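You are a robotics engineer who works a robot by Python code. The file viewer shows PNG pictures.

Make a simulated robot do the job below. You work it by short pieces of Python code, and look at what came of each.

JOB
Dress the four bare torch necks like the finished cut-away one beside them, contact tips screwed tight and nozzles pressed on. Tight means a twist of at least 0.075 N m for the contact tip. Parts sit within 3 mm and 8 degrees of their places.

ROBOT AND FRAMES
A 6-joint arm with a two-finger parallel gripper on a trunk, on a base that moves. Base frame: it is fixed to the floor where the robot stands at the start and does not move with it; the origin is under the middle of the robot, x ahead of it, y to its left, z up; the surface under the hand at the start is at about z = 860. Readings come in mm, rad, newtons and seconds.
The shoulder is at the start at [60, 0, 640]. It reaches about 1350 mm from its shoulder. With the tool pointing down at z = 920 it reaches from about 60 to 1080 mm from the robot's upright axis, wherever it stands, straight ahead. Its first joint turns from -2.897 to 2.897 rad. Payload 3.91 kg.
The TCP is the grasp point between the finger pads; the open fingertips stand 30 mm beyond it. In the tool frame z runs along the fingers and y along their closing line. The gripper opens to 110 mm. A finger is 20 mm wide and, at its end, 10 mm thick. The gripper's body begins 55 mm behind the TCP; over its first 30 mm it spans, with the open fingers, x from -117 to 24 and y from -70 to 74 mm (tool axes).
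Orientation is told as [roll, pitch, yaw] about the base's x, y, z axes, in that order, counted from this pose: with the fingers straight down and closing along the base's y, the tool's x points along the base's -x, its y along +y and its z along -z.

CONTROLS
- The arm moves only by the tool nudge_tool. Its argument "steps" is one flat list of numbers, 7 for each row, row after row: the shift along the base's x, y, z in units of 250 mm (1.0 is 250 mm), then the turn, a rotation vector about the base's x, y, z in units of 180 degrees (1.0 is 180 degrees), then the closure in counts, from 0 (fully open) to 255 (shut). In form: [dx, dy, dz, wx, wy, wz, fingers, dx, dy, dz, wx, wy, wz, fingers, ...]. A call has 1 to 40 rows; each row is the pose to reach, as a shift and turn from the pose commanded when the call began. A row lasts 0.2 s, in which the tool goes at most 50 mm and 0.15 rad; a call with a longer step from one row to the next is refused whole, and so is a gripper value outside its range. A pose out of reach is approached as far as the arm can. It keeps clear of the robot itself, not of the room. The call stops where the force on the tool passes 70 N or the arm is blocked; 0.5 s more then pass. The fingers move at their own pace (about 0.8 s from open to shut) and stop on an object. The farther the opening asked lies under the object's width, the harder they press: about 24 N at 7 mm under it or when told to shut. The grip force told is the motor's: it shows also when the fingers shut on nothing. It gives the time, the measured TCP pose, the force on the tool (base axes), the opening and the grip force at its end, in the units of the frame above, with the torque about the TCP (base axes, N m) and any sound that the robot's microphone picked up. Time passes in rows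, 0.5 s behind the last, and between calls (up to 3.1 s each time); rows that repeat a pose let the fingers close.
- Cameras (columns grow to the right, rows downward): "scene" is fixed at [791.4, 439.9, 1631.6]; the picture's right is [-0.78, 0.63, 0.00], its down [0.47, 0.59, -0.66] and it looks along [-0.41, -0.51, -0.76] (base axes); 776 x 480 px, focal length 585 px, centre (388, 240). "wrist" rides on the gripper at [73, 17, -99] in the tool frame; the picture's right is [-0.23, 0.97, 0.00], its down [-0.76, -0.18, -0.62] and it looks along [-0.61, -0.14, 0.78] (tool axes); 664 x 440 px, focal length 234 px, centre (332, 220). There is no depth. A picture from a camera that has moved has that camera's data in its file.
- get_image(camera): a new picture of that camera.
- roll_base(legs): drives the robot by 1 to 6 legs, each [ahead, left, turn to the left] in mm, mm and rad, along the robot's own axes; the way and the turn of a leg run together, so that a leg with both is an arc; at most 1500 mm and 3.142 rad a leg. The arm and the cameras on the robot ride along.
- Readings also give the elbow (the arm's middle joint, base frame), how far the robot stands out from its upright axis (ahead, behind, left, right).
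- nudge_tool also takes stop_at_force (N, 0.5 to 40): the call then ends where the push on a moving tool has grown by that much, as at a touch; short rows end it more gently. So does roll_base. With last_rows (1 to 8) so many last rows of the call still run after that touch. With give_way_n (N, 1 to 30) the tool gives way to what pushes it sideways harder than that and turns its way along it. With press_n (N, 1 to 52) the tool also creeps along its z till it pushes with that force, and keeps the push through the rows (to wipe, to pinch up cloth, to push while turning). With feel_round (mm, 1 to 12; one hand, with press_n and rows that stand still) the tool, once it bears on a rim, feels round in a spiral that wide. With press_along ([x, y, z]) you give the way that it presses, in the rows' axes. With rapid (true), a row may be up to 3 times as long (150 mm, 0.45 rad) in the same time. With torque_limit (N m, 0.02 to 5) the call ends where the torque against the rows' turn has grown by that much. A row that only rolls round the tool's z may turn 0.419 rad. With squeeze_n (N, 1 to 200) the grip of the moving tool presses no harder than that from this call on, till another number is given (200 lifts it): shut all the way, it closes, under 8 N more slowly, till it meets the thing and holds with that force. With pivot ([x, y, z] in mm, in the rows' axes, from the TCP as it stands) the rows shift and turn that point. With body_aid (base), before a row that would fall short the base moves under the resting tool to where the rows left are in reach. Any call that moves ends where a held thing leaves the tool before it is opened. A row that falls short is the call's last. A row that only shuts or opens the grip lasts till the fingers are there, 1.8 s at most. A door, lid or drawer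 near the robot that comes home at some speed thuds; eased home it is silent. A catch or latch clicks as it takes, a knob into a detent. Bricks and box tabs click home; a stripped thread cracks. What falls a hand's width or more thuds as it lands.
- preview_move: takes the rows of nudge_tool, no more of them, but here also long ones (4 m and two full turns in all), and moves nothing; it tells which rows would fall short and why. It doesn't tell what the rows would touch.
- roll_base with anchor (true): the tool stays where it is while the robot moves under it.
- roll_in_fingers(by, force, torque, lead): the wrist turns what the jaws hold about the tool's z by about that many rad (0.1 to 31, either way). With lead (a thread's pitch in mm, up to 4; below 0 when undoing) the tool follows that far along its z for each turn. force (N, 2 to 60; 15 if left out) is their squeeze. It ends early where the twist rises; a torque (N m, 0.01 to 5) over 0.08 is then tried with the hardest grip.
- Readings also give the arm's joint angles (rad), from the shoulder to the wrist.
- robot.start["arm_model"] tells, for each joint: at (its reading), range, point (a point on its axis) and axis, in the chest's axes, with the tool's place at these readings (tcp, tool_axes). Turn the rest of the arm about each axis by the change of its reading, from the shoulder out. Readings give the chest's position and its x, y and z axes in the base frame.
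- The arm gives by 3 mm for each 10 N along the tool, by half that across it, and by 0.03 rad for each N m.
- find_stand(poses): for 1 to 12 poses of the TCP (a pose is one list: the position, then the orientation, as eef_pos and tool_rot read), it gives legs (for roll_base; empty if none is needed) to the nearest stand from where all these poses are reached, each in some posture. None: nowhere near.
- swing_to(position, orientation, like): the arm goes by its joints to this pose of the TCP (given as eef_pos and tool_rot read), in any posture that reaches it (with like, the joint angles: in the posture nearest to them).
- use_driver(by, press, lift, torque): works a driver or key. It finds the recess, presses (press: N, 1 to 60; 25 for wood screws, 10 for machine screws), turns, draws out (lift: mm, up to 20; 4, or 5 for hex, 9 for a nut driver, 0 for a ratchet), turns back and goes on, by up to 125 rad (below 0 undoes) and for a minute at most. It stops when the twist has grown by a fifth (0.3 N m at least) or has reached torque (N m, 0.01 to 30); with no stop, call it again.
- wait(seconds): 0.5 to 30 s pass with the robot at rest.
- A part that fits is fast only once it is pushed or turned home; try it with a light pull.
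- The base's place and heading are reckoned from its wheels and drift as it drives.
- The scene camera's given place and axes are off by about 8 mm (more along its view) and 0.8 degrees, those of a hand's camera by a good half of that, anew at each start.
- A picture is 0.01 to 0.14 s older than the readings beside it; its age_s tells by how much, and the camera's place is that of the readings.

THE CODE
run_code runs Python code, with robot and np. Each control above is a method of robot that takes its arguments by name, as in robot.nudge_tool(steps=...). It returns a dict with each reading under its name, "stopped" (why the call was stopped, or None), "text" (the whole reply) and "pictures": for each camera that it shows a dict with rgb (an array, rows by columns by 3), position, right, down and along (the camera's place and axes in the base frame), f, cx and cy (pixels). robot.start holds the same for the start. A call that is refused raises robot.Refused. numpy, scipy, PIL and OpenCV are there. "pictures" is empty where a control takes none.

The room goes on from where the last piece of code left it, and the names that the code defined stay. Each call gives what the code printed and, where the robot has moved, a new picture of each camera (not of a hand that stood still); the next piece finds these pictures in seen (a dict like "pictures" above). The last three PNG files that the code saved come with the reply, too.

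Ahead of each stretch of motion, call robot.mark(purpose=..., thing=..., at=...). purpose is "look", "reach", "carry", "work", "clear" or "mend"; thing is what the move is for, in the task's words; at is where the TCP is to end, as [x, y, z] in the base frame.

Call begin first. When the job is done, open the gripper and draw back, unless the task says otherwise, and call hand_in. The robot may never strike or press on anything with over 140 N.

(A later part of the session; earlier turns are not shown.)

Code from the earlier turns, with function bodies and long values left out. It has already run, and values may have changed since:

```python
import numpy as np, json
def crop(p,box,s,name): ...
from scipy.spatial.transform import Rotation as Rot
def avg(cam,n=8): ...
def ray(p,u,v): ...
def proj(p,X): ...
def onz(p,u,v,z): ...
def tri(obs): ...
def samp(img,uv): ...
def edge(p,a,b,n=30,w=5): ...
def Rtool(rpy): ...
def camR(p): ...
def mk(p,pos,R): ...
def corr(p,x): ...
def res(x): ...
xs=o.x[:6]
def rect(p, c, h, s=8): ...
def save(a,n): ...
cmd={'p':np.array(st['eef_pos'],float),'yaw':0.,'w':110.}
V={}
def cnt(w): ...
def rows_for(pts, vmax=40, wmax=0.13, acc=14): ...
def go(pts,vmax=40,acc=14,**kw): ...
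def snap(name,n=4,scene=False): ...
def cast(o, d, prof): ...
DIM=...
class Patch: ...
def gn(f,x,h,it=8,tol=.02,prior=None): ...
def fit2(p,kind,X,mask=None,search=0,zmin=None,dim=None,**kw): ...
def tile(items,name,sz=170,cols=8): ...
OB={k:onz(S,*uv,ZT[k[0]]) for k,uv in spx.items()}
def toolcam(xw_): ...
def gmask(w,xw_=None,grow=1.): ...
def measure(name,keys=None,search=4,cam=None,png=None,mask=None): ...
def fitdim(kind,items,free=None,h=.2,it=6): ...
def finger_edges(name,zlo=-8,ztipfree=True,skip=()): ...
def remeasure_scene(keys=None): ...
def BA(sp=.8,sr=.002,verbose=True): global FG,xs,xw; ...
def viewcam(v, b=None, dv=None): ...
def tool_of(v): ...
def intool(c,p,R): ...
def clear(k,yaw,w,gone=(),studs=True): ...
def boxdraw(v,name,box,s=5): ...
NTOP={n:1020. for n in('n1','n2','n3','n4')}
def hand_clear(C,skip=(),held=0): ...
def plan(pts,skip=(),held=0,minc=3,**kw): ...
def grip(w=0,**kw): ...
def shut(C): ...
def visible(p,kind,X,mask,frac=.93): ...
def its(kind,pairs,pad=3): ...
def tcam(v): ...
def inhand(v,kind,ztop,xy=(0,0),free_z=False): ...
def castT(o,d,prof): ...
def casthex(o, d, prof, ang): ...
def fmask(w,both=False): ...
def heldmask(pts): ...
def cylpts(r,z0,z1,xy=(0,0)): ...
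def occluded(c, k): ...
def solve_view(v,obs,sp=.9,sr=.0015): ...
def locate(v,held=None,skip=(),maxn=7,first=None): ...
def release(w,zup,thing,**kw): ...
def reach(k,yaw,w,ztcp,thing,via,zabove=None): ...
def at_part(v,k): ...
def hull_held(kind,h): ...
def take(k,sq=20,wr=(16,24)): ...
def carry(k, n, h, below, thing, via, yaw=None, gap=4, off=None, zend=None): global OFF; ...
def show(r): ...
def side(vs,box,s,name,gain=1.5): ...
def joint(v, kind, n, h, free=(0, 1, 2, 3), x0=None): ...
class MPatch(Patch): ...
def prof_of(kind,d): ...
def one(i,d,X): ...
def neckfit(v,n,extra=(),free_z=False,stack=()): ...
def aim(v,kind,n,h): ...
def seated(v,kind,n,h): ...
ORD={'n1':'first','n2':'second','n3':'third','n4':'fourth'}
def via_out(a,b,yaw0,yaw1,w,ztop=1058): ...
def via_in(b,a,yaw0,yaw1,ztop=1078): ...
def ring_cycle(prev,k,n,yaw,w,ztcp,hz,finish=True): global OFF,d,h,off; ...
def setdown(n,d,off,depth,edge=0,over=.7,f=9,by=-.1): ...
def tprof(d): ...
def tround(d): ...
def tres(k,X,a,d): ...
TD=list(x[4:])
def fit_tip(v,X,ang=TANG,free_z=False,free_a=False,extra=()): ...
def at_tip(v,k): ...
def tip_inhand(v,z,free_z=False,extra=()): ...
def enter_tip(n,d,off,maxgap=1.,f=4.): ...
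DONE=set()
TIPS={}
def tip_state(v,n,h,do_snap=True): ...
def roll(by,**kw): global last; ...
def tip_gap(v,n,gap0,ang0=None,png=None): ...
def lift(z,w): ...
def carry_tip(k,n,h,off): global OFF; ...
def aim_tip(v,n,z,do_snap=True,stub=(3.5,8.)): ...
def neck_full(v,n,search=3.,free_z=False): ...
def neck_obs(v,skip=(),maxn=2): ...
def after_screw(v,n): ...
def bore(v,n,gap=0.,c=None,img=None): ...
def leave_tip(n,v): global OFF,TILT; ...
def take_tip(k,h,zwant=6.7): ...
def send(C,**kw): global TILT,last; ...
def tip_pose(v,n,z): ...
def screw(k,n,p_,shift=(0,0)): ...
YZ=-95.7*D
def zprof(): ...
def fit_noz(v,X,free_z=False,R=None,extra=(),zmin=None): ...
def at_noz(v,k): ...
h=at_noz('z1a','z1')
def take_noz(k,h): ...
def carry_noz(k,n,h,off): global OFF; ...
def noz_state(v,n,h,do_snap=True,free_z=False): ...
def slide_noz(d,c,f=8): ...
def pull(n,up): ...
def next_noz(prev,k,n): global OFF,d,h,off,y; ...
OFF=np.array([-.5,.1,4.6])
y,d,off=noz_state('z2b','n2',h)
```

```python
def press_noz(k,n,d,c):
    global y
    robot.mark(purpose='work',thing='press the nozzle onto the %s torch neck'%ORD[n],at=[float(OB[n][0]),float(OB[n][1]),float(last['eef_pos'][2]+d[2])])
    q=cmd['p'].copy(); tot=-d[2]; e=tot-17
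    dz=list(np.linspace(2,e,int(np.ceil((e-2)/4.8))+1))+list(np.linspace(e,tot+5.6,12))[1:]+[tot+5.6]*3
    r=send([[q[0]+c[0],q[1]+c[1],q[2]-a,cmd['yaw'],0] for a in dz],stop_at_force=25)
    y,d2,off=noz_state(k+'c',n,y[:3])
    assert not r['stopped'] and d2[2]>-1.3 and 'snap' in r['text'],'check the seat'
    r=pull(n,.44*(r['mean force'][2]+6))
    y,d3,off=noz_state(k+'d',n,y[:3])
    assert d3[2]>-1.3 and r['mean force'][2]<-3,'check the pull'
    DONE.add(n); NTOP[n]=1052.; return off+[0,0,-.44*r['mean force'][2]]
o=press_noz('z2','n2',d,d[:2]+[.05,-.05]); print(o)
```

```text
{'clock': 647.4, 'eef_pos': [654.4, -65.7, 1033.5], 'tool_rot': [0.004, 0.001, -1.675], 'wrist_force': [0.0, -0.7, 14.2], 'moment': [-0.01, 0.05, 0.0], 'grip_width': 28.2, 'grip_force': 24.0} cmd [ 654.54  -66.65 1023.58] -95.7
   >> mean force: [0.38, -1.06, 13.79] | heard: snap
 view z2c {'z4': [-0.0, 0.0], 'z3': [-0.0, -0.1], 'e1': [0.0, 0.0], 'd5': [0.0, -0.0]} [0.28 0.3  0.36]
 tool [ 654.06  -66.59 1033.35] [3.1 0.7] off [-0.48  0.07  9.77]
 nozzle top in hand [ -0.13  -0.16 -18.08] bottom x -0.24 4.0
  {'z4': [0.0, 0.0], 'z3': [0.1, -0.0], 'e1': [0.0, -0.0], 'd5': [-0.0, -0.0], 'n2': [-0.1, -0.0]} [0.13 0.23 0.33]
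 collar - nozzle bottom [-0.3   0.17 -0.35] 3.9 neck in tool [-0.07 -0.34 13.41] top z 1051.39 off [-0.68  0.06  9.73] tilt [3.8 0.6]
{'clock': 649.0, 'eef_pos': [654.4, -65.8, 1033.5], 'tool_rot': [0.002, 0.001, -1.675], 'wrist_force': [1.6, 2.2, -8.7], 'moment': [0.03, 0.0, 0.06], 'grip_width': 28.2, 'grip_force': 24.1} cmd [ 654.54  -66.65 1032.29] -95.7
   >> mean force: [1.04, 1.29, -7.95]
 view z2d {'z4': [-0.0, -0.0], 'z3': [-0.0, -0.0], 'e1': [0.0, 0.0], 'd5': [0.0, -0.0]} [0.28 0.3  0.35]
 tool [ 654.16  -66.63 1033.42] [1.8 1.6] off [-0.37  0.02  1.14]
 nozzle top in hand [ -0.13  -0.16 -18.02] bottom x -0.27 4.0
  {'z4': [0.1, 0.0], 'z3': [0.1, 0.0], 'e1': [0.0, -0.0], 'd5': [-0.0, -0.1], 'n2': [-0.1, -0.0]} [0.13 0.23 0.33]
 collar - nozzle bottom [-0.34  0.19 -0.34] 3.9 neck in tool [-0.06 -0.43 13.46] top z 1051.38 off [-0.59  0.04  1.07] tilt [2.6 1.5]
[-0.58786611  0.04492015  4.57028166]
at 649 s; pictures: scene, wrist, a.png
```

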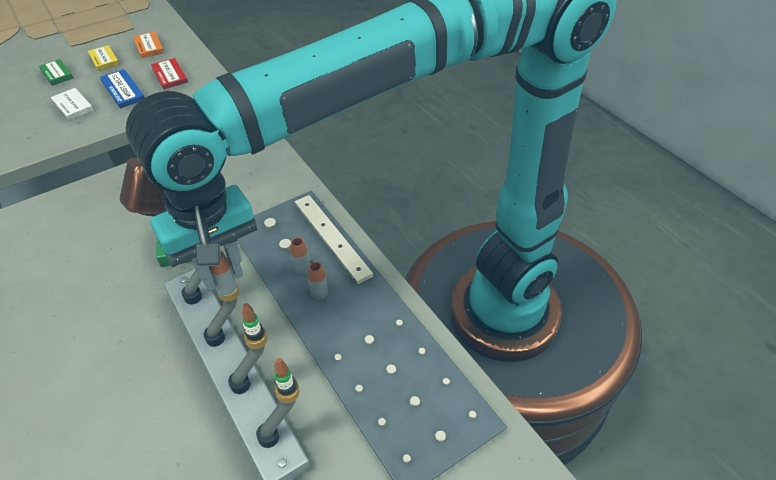

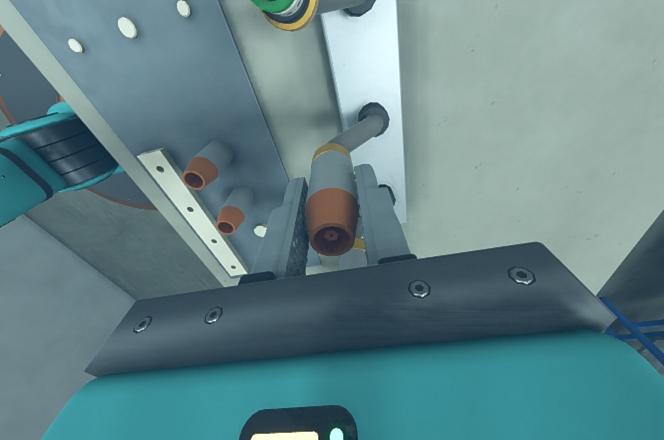

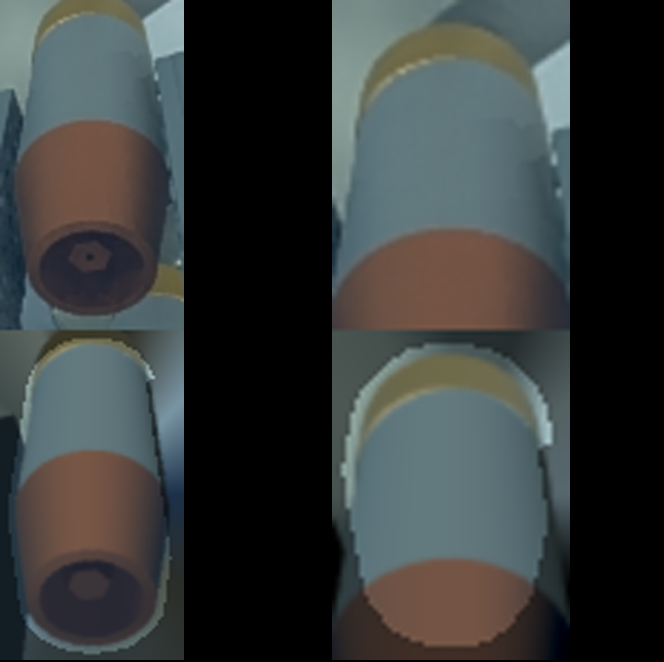

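```python
def next_noz(prev,k,n):
    global OFF,h,y,d,off
    release(42,1094,'nozzle on the %s torch neck'%ORD[prev])
    a=OB[prev][:2]; b=OB[k][:2]
    reach(k,YZ,42,914,'nozzle for the %s torch neck'%ORD[n],[(*(a+(b-a)*.5),1087,YZ,42),(*(a+(b-a)*.95),1015,YZ,42)],zabove=972)
    h=at_noz(k+'a',k); assert abs(h[0])<3 and abs(h[1])<3.5 and -21<h[2]<-13
    take_noz(k,h)
    carry_noz(k,n,h,(-.9,.15,4.))
    y,d,off=noz_state(k+'b',n,h)
OFF=np.array([-1.1,.2,4.2])
next_noz('n2','z3','n3')
```

```text
{'clock': 651.6, 'eef_pos': [654.0, -66.7, 1094.7], 'tool_rot': [0.002, 0.002, -1.675], 'wrist_force': [0.9, -0.1, 0.2], 'moment': [0.01, -0.01, -0.01], 'grip_width': 42.1, 'grip_force': 0.0} cmd [ 654.54  -66.65 1089.8 ] -95.7
rows 11 {'housing': (38.9, 'sample'), 'body': (37.4, 'z3'), 'cam': (62.4, 'z4'), 'finger': (9.4, 'n2'), 'fingerup': (28.0, 'n2')}
{'clock': 654.3, 'eef_pos': [512.4, -118.3, 915.0], 'tool_rot': [0.002, 0.002, -1.675], 'wrist_force': [-0.3, -0.4, 0.7], 'moment': [0.01, 0.01, 0.01], 'grip_width': 42.1, 'grip_force': 0.0} cmd [ 514.01 -118.01  909.8 ] -95.7
 view z3a {'z3': [-0.0, 0.0], 'z4': [0.0, -0.0]} [0.08 0.07 0.16]
 tool [ 513.35 -118.14  914.38] [1.  2.3] off [-0.66 -0.13  4.58]
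 nozzle top in tool [  0.38  -0.47 -17.19] 5.7 free [  0.08  -0.56 -16.74] 5.7 tilt [1.2 2.2]
{'clock': 654.8, 'eef_pos': [512.0, -118.7, 914.9], 'tool_rot': [0.002, 0.002, -1.675], 'wrist_force': [-0.7, -0.1, 0.5], 'moment': [-0.01, -0.02, -0.01], 'grip_width': 28.0, 'grip_force': 24.0} cmd [ 514.01 -118.01  909.8 ] -95.7
   >> mean force: [0.58, 0.19, 0.14]
rows 15 {'housing': (39.8, 'sample'), 'body': (43.2, 'z4'), 'cam': (62.2, 'z4'), 'finger': (35.2, 'z4'), 'fingerup': (34.9, 'z4'), 'held': (30.3, 'z4')}
[[128.0, 2.3], [96.7, 19.3], [62.0, 26.0], [26.3, 24.3], [0.0, 16.4], [0.0, -5.0], [0.0, -18.5], [0.0, -24.0]]
{'clock': 658.3, 'eef_pos': [662.7, 23.7, 1074.9], 'tool_rot': [0.002, 0.002, -1.675], 'wrist_force': [0.1, 1.2, -0.7], 'moment': [0.04, -0.03, -0.02], 'grip_width': 28.0, 'grip_force': 24.0} cmd [ 663.42   22.2  1070.63] -95.7
 view z3b {'d2': [-0.0, 0.1], 'z4': [-0.1, -0.1], 'd1': [0.2, -0.0], 'e2': [-0.1, 0.1], 'e1': [0.1, -0.0]} [0.34 0.34 0.46]
 tool [ 662.22   22.8  1074.47] [1.  1.8] off [-1.19  0.6   3.84]
 nozzle top in hand [  0.25  -0.16 -17.04] bottom x 0.32 4.2
  {'d2': [0.0, 0.0], 'z4': [-0.0, -0.1], 'd1': [0.2, -0.0], 'e2': [-0.1, 0.0], 'e1': [0.1, -0.0], 'n3': [-0.1, 0.0]} [0.17 0.24 0.4 ]
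 collar - nozzle bottom [  0.66  -0.62 -40.46] 6.5 neck in tool [-0.24  0.55 54.56] top z 1091.5 off [-1.45  0.59  3.83] tilt [2.  1.7]
at 658 s; pictures: scene, wrist, a.png
```

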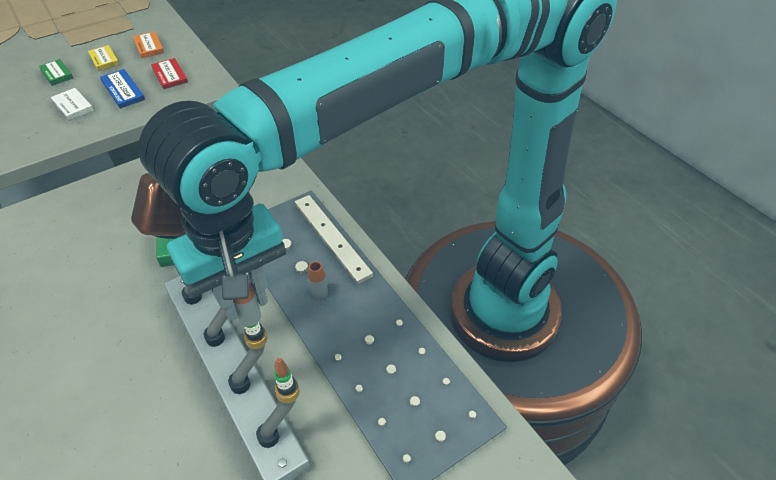

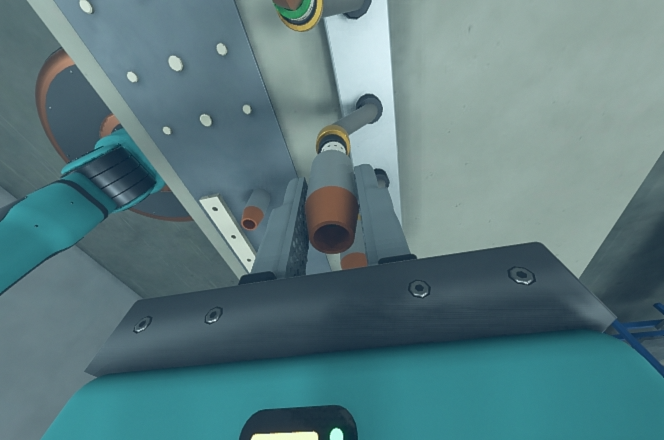

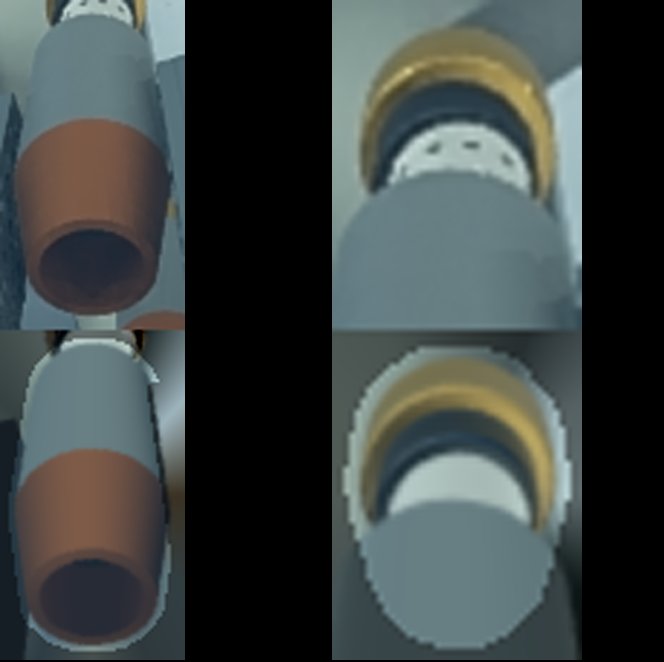

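```python
o=press_noz('z3','n3',d,d[:2]+.5*(off[:2]-[-.9,.15])); print(o)
```

```text
{'clock': 662.5, 'eef_pos': [663.5, 23.6, 1033.6], 'tool_rot': [0.002, 0.002, -1.675], 'wrist_force': [0.2, 1.7, 15.3], 'moment': [0.04, 0.01, -0.01], 'grip_width': 28.0, 'grip_force': 23.7} cmd [ 663.8    21.79 1024.58] -95.7
   >> mean force: [0.72, 1.44, 14.48] | heard: snap
 view z3c {'d2': [-0.2, -0.1], 'd1': [0.1, -0.0], 'z4': [-0.0, -0.0], 'e2': [0.0, 0.1], 'e1': [0.1, -0.1]} [0.29 0.3  0.38]
 tool [ 662.48   22.39 1033.91] [2.8 2.3] off [-1.33  0.59  9.33]
 nozzle top in hand [  0.32  -0.23 -17.14] bottom x 0.29 4.1
  {'d2': [-0.2, -0.1], 'd1': [0.0, -0.1], 'z4': [-0.0, -0.1], 'e2': [0.1, 0.1], 'e1': [0.1, -0.1], 'n3': [-0.0, 0.1]} [0.12 0.21 0.32]
 collar - nozzle bottom [ 0.16 -0.05 -0.21] 3.8 neck in tool [ 0.36  0.06 14.21] top z 1051.25 off [-1.4   0.42  9.53] tilt [3.8 2.6]
{'clock': 664.1, 'eef_pos': [663.7, 23.6, 1033.6], 'tool_rot': [-0.002, 0.002, -1.675], 'wrist_force': [-2.4, 3.1, -8.6], 'moment': [0.1, 0.09, 0.04], 'grip_width': 28.0, 'grip_force': 23.6} cmd [ 663.8    21.79 1033.59] -95.7
   >> mean force: [-2.72, 1.88, -8.41]
 view z3d {'d2': [-0.1, 0.1], 'd1': [0.3, -0.1], 'z4': [-0.1, -0.0], 'e2': [-0.1, 0.0], 'e1': [0.1, -0.0]} [0.32 0.3  0.4 ]
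 tool [ 663.04   22.13 1033.88] [-4.   3.4] off [-0.76  0.33  0.29]
 nozzle top in hand [  0.31  -0.14 -17.13] bottom x 0.31 4.2
  {'d2': [-0.1, 0.0], 'd1': [0.3, -0.2], 'z4': [-0.1, -0.0], 'e2': [-0.1, 0.0], 'e1': [0.1, -0.0], 'n3': [-0.1, 0.0]} [0.13 0.22 0.33]
 collar - nozzle bottom [ 0.15 -0.02 -0.09] 4.0 neck in tool [ 0.44 -0.08 14.1 ] top z 1051.13 off [-1.06  0.32  0.41] tilt [-2.2  3.8]
[-1.05542332  0.32038568  4.10911216]
at 664 s; pictures: scene, wrist, a.png
```

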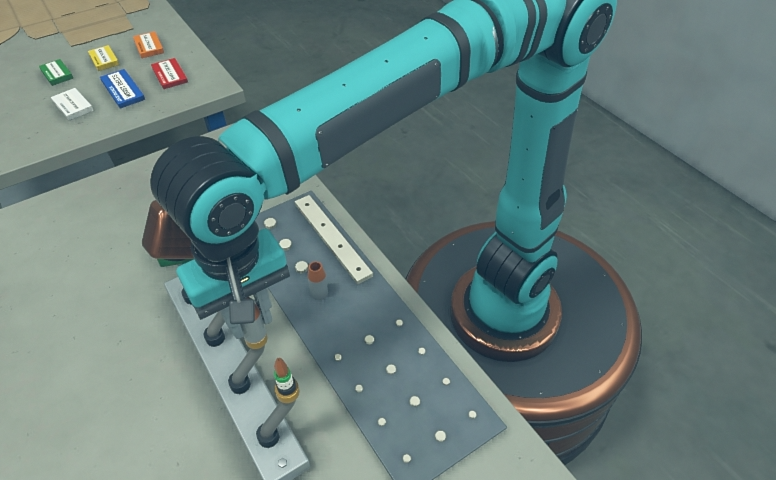

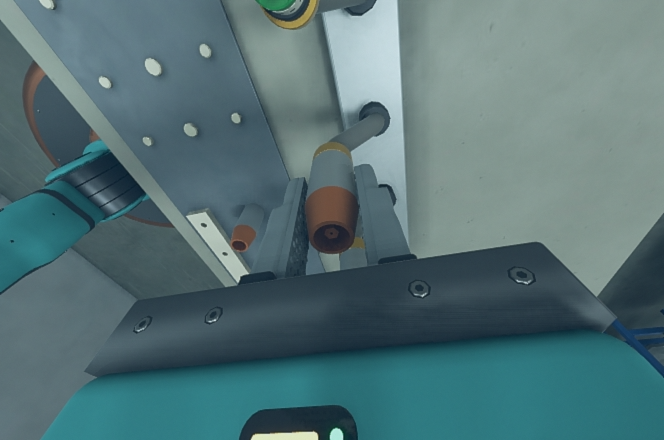

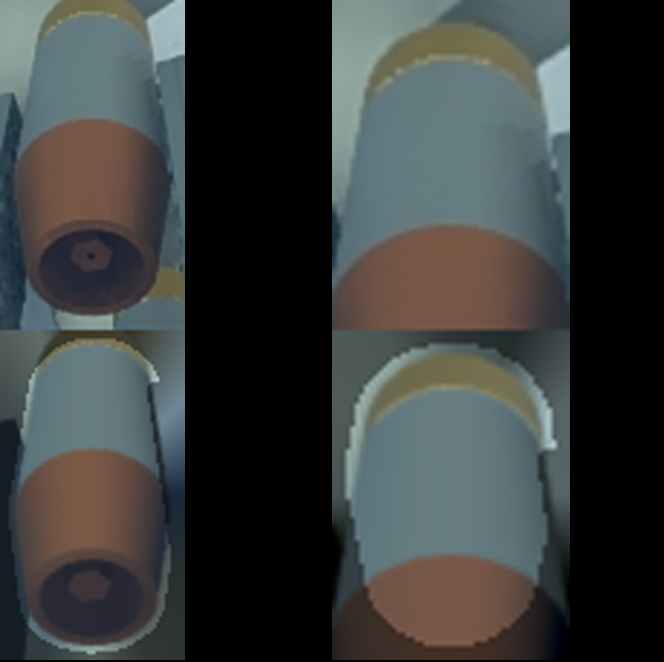

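```python
OFF=np.array([-1.1,.2,4.2])
next_noz('n3','z4','n4')
```

```text
{'clock': 666.9, 'eef_pos': [663.2, 21.0, 1095.7], 'tool_rot': [0.002, -0.001, -1.673], 'wrist_force': [0.1, 0.0, 0.0], 'moment': [0.01, -0.02, -0.02], 'grip_width': 41.9, 'grip_force': 0.0} cmd [ 663.8    21.79 1089.8 ] -95.7
rows 11 {'housing': (43.6, 'n1'), 'body': (37.4, 'z4'), 'cam': (74.7, 'z4'), 'finger': (10.1, 'n3'), 'fingerup': (29.7, 'n3')}
{'clock': 669.6, 'eef_pos': [518.8, -57.8, 912.6], 'tool_rot': [0.002, 0.001, -1.673], 'wrist_force': [0.5, 0.1, -0.2], 'moment': [0.04, 0.01, 0.02], 'grip_width': 41.9, 'grip_force': 0.1} cmd [520.03 -58.41 909.8 ] -95.7
 view z4a {'z4': [0.0, 0.0]} [0.23 0.64 0.7 ]
 tool [518.91 -56.73 913.97] [ 1.3 -0.2] off [-1.12  1.68  4.17]
 nozzle top in tool [ -1.35   0.19 -17.61] 4.8 free [ -1.39   0.19 -17.53] 4.8 tilt [ 1.2 -0.3]
{'clock': 670.1, 'eef_pos': [519.7, -58.2, 913.4], 'tool_rot': [0.002, 0.001, -1.673], 'wrist_force': [-0.3, -1.1, 2.0], 'moment': [-0.05, -0.08, 0.01], 'grip_width': 28.1, 'grip_force': 23.8} cmd [520.03 -58.41 909.8 ] -95.7
   >> mean force: [-0.06, -0.32, 0.03]
rows 16 {'housing': (42.0, 'n1'), 'body': (59.0, 'n2'), 'cam': (82.3, 'n3'), 'finger': (42.4, 'n3'), 'fingerup': (55.3, 'n3'), 'held': (30.0, 'n3')}
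[[124.7, 12.6], [92.3, 23.9], [58.1, 25.8], [23.8, 23.8], [0.0, 14.9], [0.0, -5.7], [0.0, -18.7], [0.0, -24.0]]
{'clock': 674.2, 'eef_pos': [672.1, 113.7, 1074.8], 'tool_rot': [0.002, -0.001, -1.673], 'wrist_force': [-0.8, 0.2, -1.4], 'moment': [-0.04, 0.0, 0.0], 'grip_width': 28.1, 'grip_force': 24.4} cmd [ 672.46  113.18 1070.03] -95.7
 view z4b {'d3': [-0.0, 0.1], 'd4': [-0.2, -0.1], 'd2': [-0.0, -0.1], 'e3': [0.0, 0.1], 'e4': [0.3, -0.1]} [0.41 0.38 0.55]
 tool [ 672.05  112.74 1074.84] [ 2.5 -2.2] off [-0.4  -0.43  4.81]
 nozzle top in hand [ -1.03  -0.11 -17.86] bottom x -0.61 4.0
  {'d3': [0.1, 0.2], 'd4': [-0.1, -0.1], 'd2': [0.1, -0.0], 'e3': [0.0, 0.2], 'e4': [0.2, -0.1], 'n4': [-0.1, -0.0]} [0.18 0.31 0.49]
 collar - nozzle bottom [ 1.000e-02 -3.700e-01 -4.147e+01] 6.2 neck in tool [-0.96 -0.08 54.75] top z 1092.51 off [-0.91 -0.25  4.61] tilt [ 3.6 -3.1]
at 674 s; pictures: scene, wrist, a.png
```

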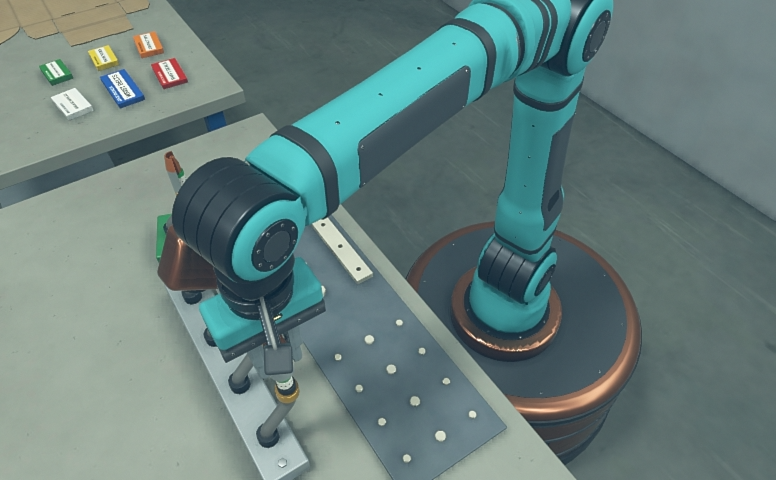

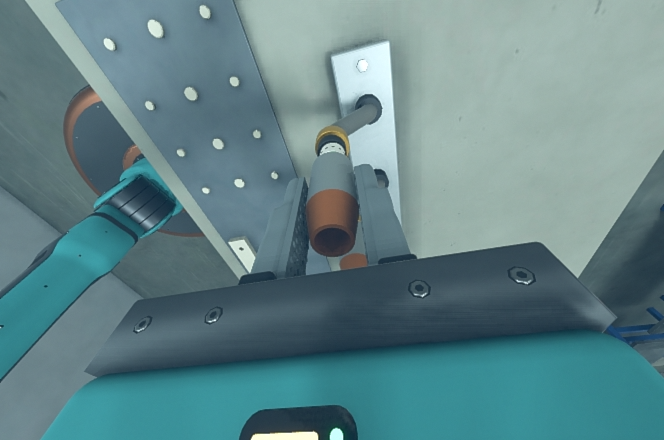

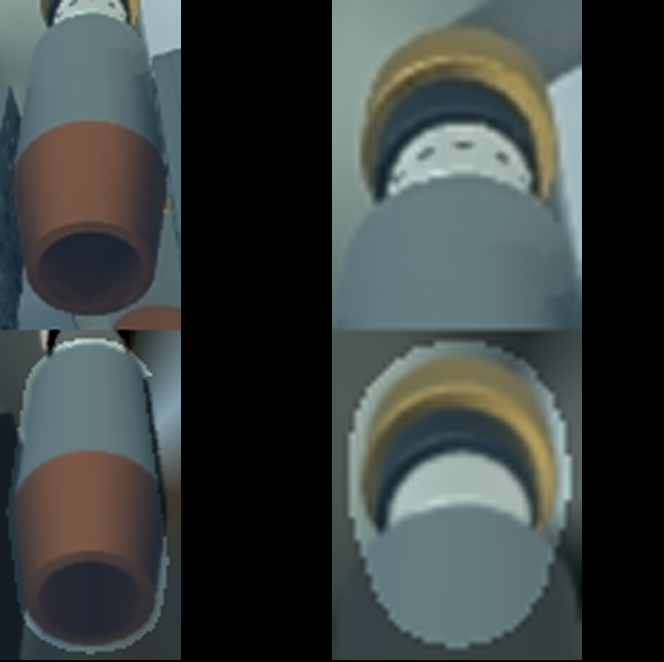

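```python
o=press_noz('z4','n4',d,d[:2]+[0.05,0.]); print(o)
```

```text
{'clock': 678.4, 'eef_pos': [671.8, 112.9, 1033.1], 'tool_rot': [0.004, -0.003, -1.67], 'wrist_force': [-0.3, 2.9, 14.9], 'moment': [-0.01, 0.05, 0.01], 'grip_width': 28.1, 'grip_force': 24.9} cmd [ 672.51  112.81 1022.96] -95.7
   >> mean force: [-0.22, 2.3, 14.74] | heard: snap
 view z4c {'d3': [-0.0, 0.2], 'd2': [-0.1, -0.1], 'e3': [0.1, 0.2], 'e4': [0.0, -0.2], 'd1': [0.1, -0.2]} [0.32 0.31 0.41]
 tool [ 671.79  112.4  1033.8 ] [ 3.4 -1.9] off [-0.72 -0.41 10.84]
 nozzle top in hand [ -1.24  -0.11 -18.23] bottom x -0.72 4.1
  {'d3': [0.1, 0.2], 'd2': [0.0, -0.0], 'e3': [0.1, 0.3], 'e4': [-0.0, -0.2], 'd1': [0.2, -0.1], 'n4': [-0.1, -0.0]} [0.14 0.25 0.36]
 collar - nozzle bottom [ 0.17  0.25 -0.91] 4.1 neck in tool [-0.54  0.22 13.83] top z 1051.95 off [-1.21 -0.26 10.76] tilt [ 4.8 -2.8]
{'clock': 680.0, 'eef_pos': [671.9, 112.8, 1033.1], 'tool_rot': [0.0, -0.003, -1.674], 'wrist_force': [0.1, 2.6, -3.4], 'moment': [0.03, 0.03, -0.02], 'grip_width': 28.1, 'grip_force': 24.2} cmd [ 672.51  112.81 1032.09] -95.7
   >> mean force: [0.02, 3.12, -3.06]
 view z4d {'d3': [0.2, 0.3], 'd2': [-0.2, -0.1], 'e3': [-0.1, 0.1], 'e4': [0.1, -0.2], 'd1': [0.0, -0.1]} [0.31 0.32 0.39]
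 tool [ 672.21  112.75 1033.54] [-1.3 -2.7] off [-0.31 -0.06  1.45]
 nozzle top in hand [ -1.36  -0.14 -18.12] bottom x -0.9 4.2
  {'d3': [0.3, 0.3], 'd2': [-0.1, -0.1], 'e3': [-0.1, 0.1], 'e4': [0.0, -0.2], 'd1': [0.1, -0.1], 'n4': [-0.1, 0.1]} [0.14 0.25 0.36]
 collar - nozzle bottom [ 0.22  0.32 -0.89] 4.0 neck in tool [-0.64  0.11 13.91] top z 1051.93 off [-1.03 -0.16  1.72] tilt [ 1.7 -2.2]
[-1.0266344  -0.16342965  3.06755902]
at 680 s; pictures: scene, wrist, a.png
```

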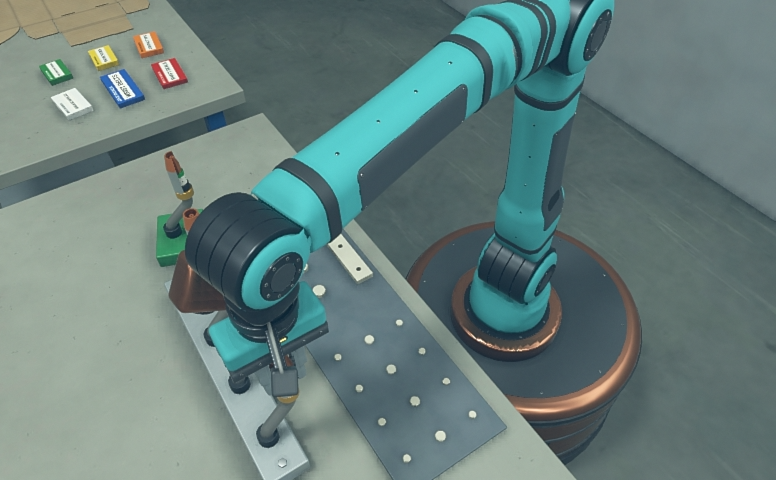

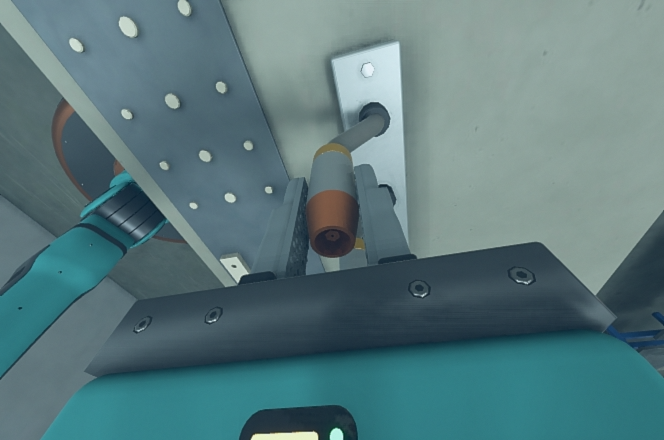

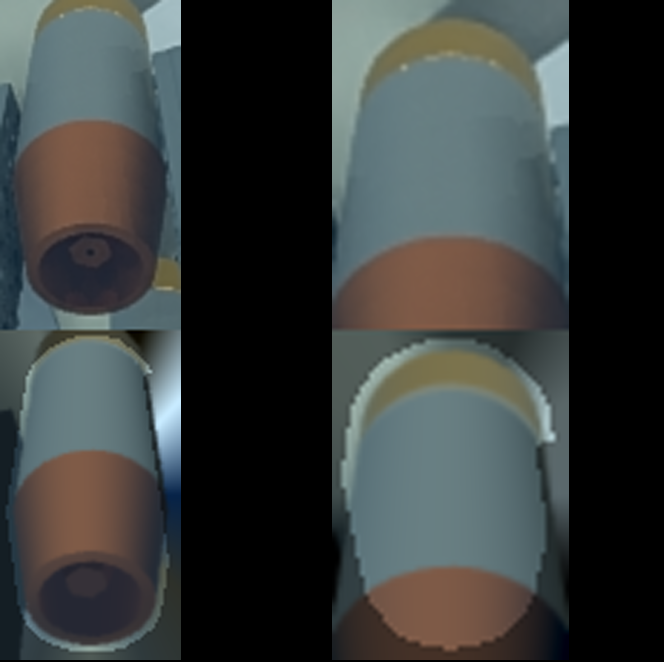

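```python
q=cmd['p'].copy(); r=send([[q[0],q[1],q[2]+a,cmd['yaw'],0] for a in(1.,1.9,1.9,1.9,1.9)],stop_at_force=30)
y,d3,off=noz_state('z4e','n4',y[:3])
assert d3[2]>-1.4 and r['mean force'][2]<-4.5
OFF=np.array([-1.,0,4.]); X=cmd['p']+OFF
robot.mark(purpose='clear',thing='nozzle on the fourth torch neck',at=[510.,110.,1190.])
cmd['w']=46
C=plan([(X[0],X[1],1098,YZ,56),(620,112,1165,YZ,90),(510,110,1190,YZ,110)],skip=('n4',),vmax=36,acc=11)
r=send(np.vstack([[*cmd['p'],cmd['yaw'],46],C]))
p=snap('end',8,True); crop(p['scene'],(140,135,330,480),3.4,'b.png')
```

```text
{'clock': 681.2, 'eef_pos': [672.2, 113.1, 1033.4], 'tool_rot': [-0.001, -0.003, -1.672], 'wrist_force': [-2.6, 1.1, -10.1], 'moment': [-0.01, 0.06, 0.0], 'grip_width': 28.1, 'grip_force': 24.3} cmd [ 672.51  112.81 1033.99] -95.7
   >> mean force: [-2.07, 1.3, -10.58]
 view z4e {'d3': [0.0, 0.2], 'd2': [-0.2, -0.1], 'e3': [-0.0, 0.0], 'e4': [0.0, -0.0], 'd1': [0.1, -0.2]} [0.32 0.31 0.42]
 tool [ 672.36  112.29 1034.14] [-2.6 -1. ] off [-0.15 -0.52  0.16]
 nozzle top in hand [ -1.34  -0.14 -18.2 ] bottom x -0.62 4.2
  {'d3': [0.2, 0.2], 'd2': [-0.0, -0.0], 'e3': [-0.0, 0.1], 'e4': [-0.1, -0.1], 'd1': [0.3, -0.1], 'n4': [-0.2, -0.0]} [0.15 0.25 0.37]
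 collar - nozzle bottom [ 0.14  0.15 -1.28] 4.1 neck in tool [-0.49 -0.03 14.21] top z 1052.32 off [-0.82 -0.4   0.13] tilt [-0.3 -1.2]
rows 11 {'housing': (44.0, 'n3'), 'body': (41.0, 'n4'), 'cam': (78.1, 'n4'), 'finger': (53.0, 'n4tube'), 'fingerup': (65.7, 'n3')}
{'clock': 685.1, 'eef_pos': [511.9, 109.1, 1190.6], 'tool_rot': [0.004, 0.0, -1.674], 'wrist_force': [-0.3, -1.0, -0.2], 'moment': [-0.01, -0.05, 0.01], 'grip_width': 108.1, 'grip_force': 0.0} cmd [ 511.  110. 1186.] -95.7
at 685 s; pictures: scene, wrist, a.png, b.png
```

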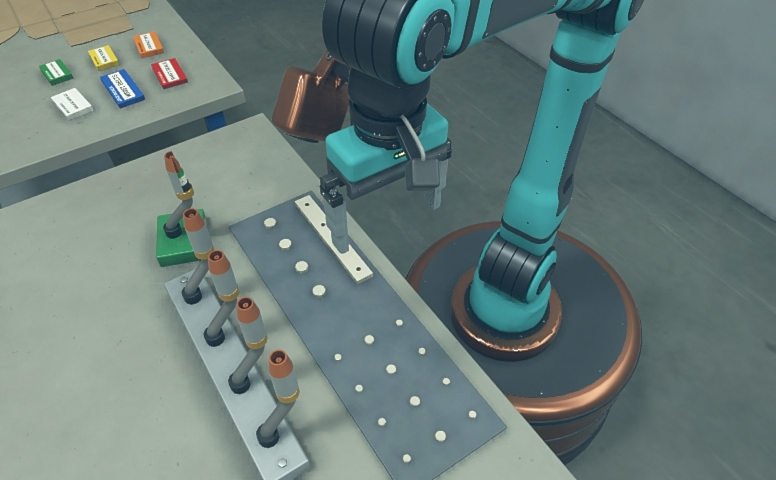

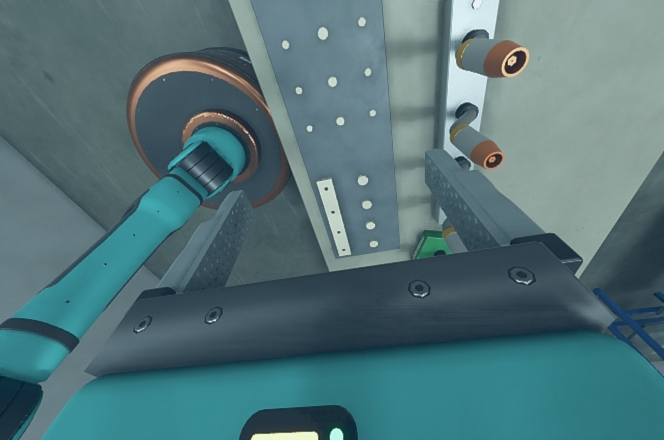

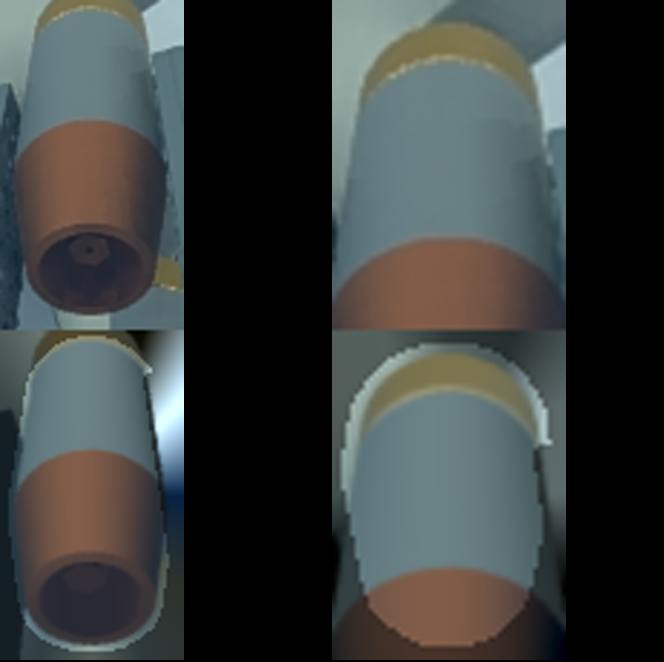

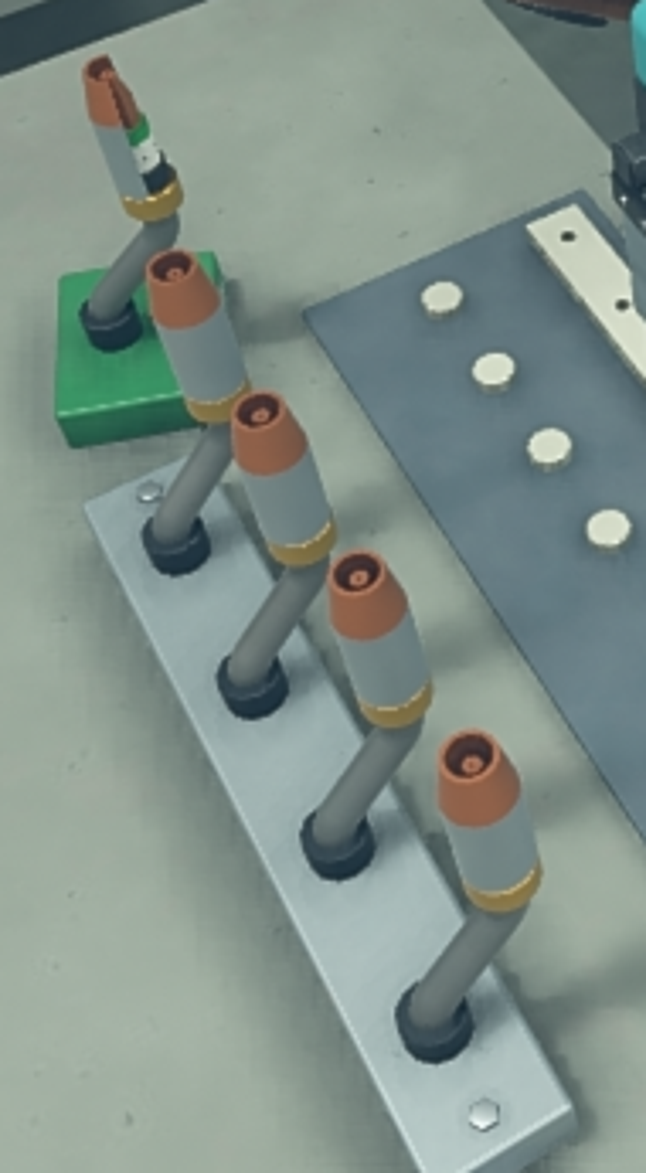

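```python
def final_fit(c,n,mask=None):
    pr=zprof(); prn=prof_of('n',DIM['n']); N=OB[n]
    def ob(y):
        M=N+[y[0],y[1],0]; return [(M,prn[:4],None,None),(M+[0,0,TD[3]],tprof(TD),None,TIPS[n][1]),(M+[0,0,-DIM['n'][4]+67.6+y[2]],pr,None,None)]
    pa=MPatch(c,N,[(14,-49),(14,9),(10.2,32)],pad=2.5,mask=mask)
    y,e=gn(lambda y:pa.res(ob(y),None),[0,0,.3],.25,it=10); print(n,y.round(2),round(e,1)); return (pa,ob(y),None)
Sx=corr(V['end']['scene'],xs); items=[final_fit(Sx,n) for n in('n1','n2','n3','n4')]
locate('end'); items+=[final_fit(viewcam('end'),n,gmask(108)) for n in('n3','n4')]
tile(items,'a.png',sz=260,cols=6)
side(['z1e','z2d','z3d','z4c','z4d','z4e'],(305,135,360,262),4.5,'b.png',1.7)
side(['z2d','z3d','z4c','z4d','z4e'],(308,138,354,170),7,'c.png',1.3)
```

```text
n1 [-0.13 -0.16  1.51] 6.9
n2 [-0.02 -0.68  0.16] 5.4
n3 [-0.08 -0.18  0.67] 5.5
n4 [ 0.1  -0.34  2.98] 4.5
 view end {'e3': [-0.2, 0.0], 'd3': [0.2, 0.1], 'e2': [-0.1, -0.0], 'd7': [0.1, -0.1], 'd2': [-0.1, 0.1], 'd6': [0.0, 0.0], 'e1': [0.0, -0.1]} [0.49 0.49 0.63]
 tool [ 511.31  109.53 1190.25] [ 4.8 -1. ] off [ 0.31 -0.47  4.25]
n3 [ 0.5  -0.42  0.31] 6.5
n4 [ 0.42 -0.84  1.63] 8.0
at 685 s; pictures: a.png, b.png, c.png
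```

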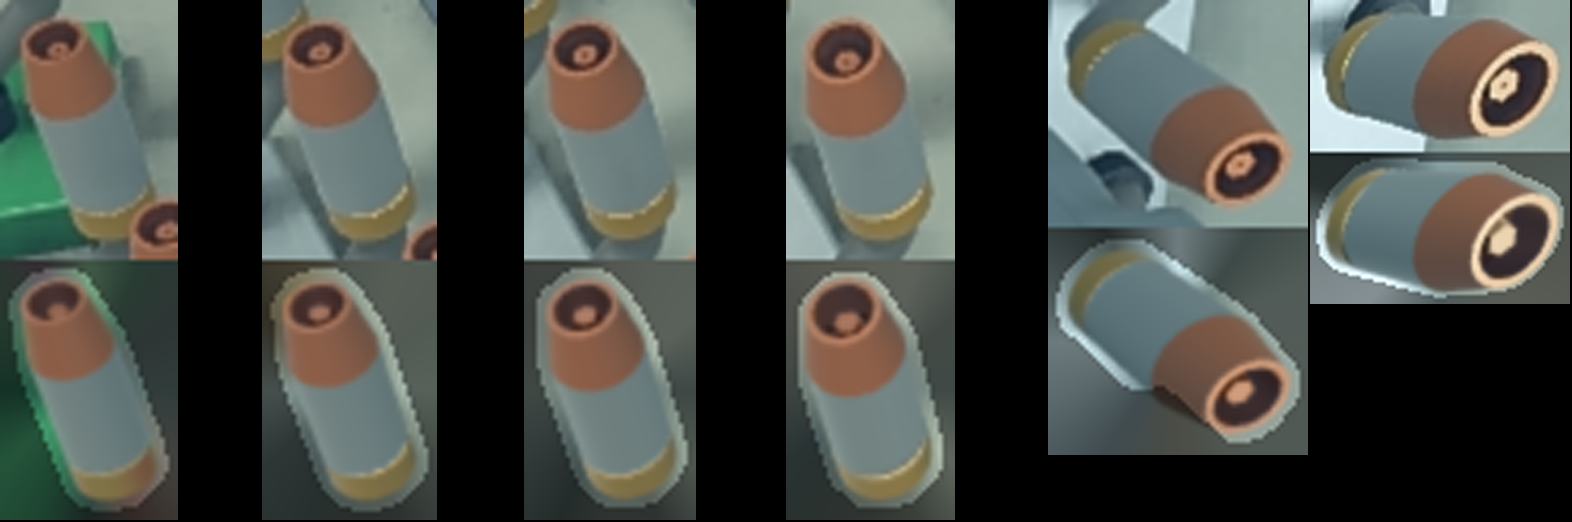

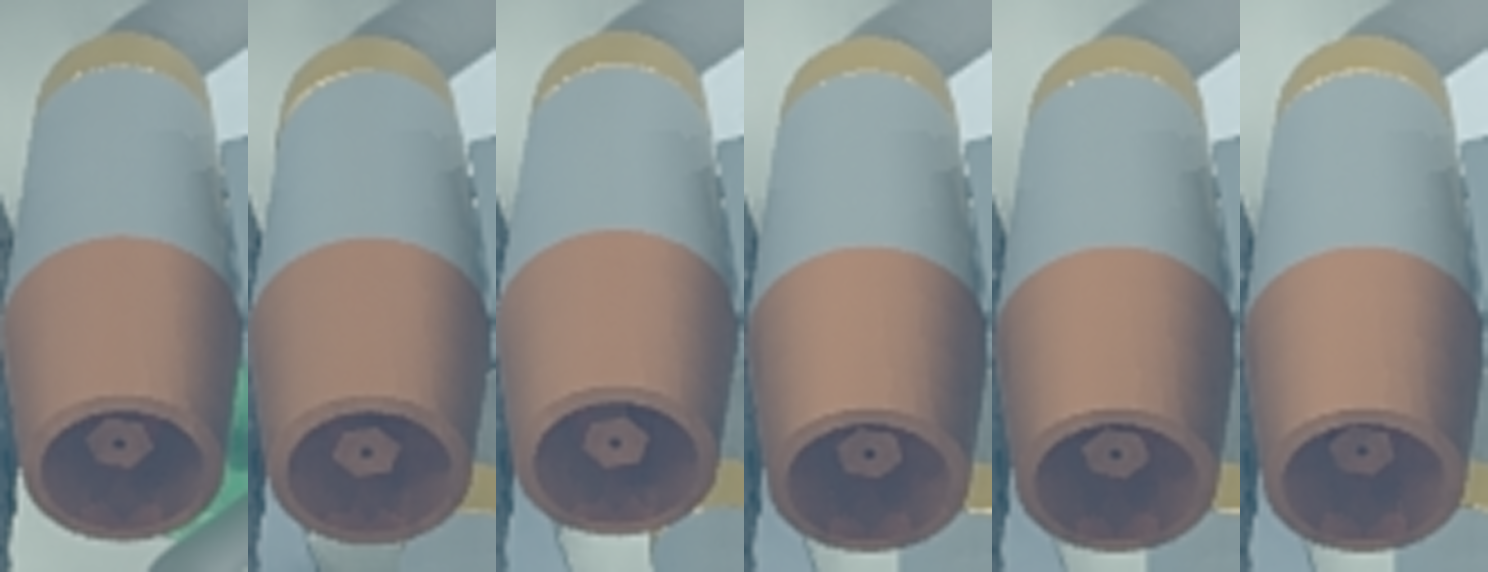

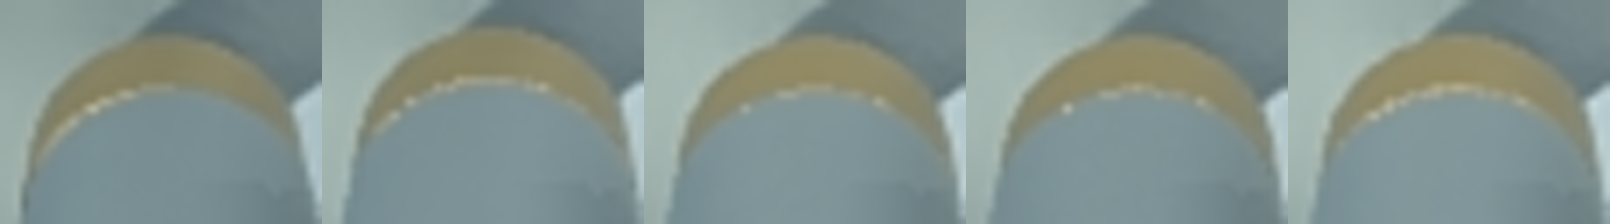

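```python
def joint_final(n,cams):
    pr=zprof(); prn=prof_of('n',DIM['n']); N=OB[n]
    pas=[MPatch(c,N,[(14,-49),(14,9),(10.2,33)],pad=2.5,mask=m) for c,m in cams]
    def ob(y,i):
        M=N+[y[5+2*i],y[6+2*i],0]; R=Rot.from_rotvec([-(y[2]-y[4])/67.6,(y[1]-y[3])/67.6,0]).as_matrix()
        return [(M,prn[:4],None,None),(M+[0,0,TD[3]],tprof(TD),None,TIPS[n][1]),(M+[y[1],y[2],-DIM['n'][4]+67.6+y[0]],pr,R,None)]
    f=lambda y:np.r_[np.concatenate([pa.res(ob(y,i),None) for i,pa in enumerate(pas)]),y[3:5]*100]
    y,e=gn(f,np.r_[.7,np.zeros(4+2*len(cams))],.25,it=12); print(n,'gap',y[0].round(2),'top off',y[1:3].round(2),'bottom off',y[3:5].round(2),'views',y[5:].round(2),round(e,2)); return y
cw=(viewcam('end'),gmask(108))
for n in('n3','n4'): joint_final(n,[(Sx,None),cw])
joint_final('n4',[(Sx,None),cw,(viewcam('z4e'),fmask(28.1,True))])
joint_final('n3',[(Sx,None),cw,(viewcam('z3d'),fmask(28.1,True))])
joint_final('n1',[(Sx,None),(viewcam('z1e'),fmask(28.1,True))])
joint_final('n2',[(Sx,None),(viewcam('z2d'),fmask(28.1,True))])
crop(V['end'],(445,25,540,180),7,'a.png')
```

```text
n3 gap 0.64 top off [-0.14  0.18] bottom off [-0.07  0.15] views [-0.02 -0.34  0.48 -0.39] 6.17
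n4 gap 1.21 top off [ 0.07 -1.03] bottom off [ 0.34 -0.04] views [-0.16 -0.31  0.53 -0.06] 6.09
n4 gap 1.29 top off [-0.02 -0.91] bottom off [0.14 0.09] views [-0.06 -0.38  0.58 -0.16  0.1  -0.05] 5.11
n3 gap 0.24 top off [ 0.04 -0.1 ] bottom off [-0.15  0.14] views [-0.11 -0.32  0.51 -0.35  0.14 -0.01] 5.09
n1 gap 0.88 top off [ 0.24 -0.6 ] bottom off [-0.03  0.02] views [-0.39 -0.25 -0.04 -0.04] 4.82
n2 gap 0.47 top off [0.24 0.08] bottom off [ 0.21 -0.06] views [-0.17 -0.55  0.09 -0.15] 4.24
at 685 s; pictures: a.png
```

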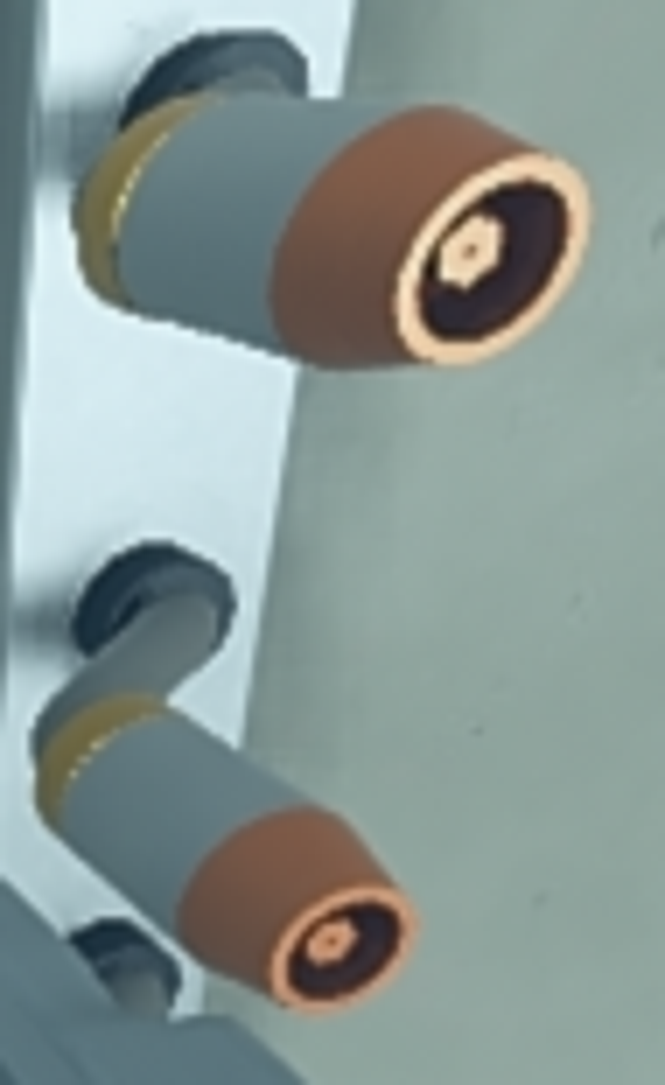

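Request:
hand_in()

```text
Handed in.
```

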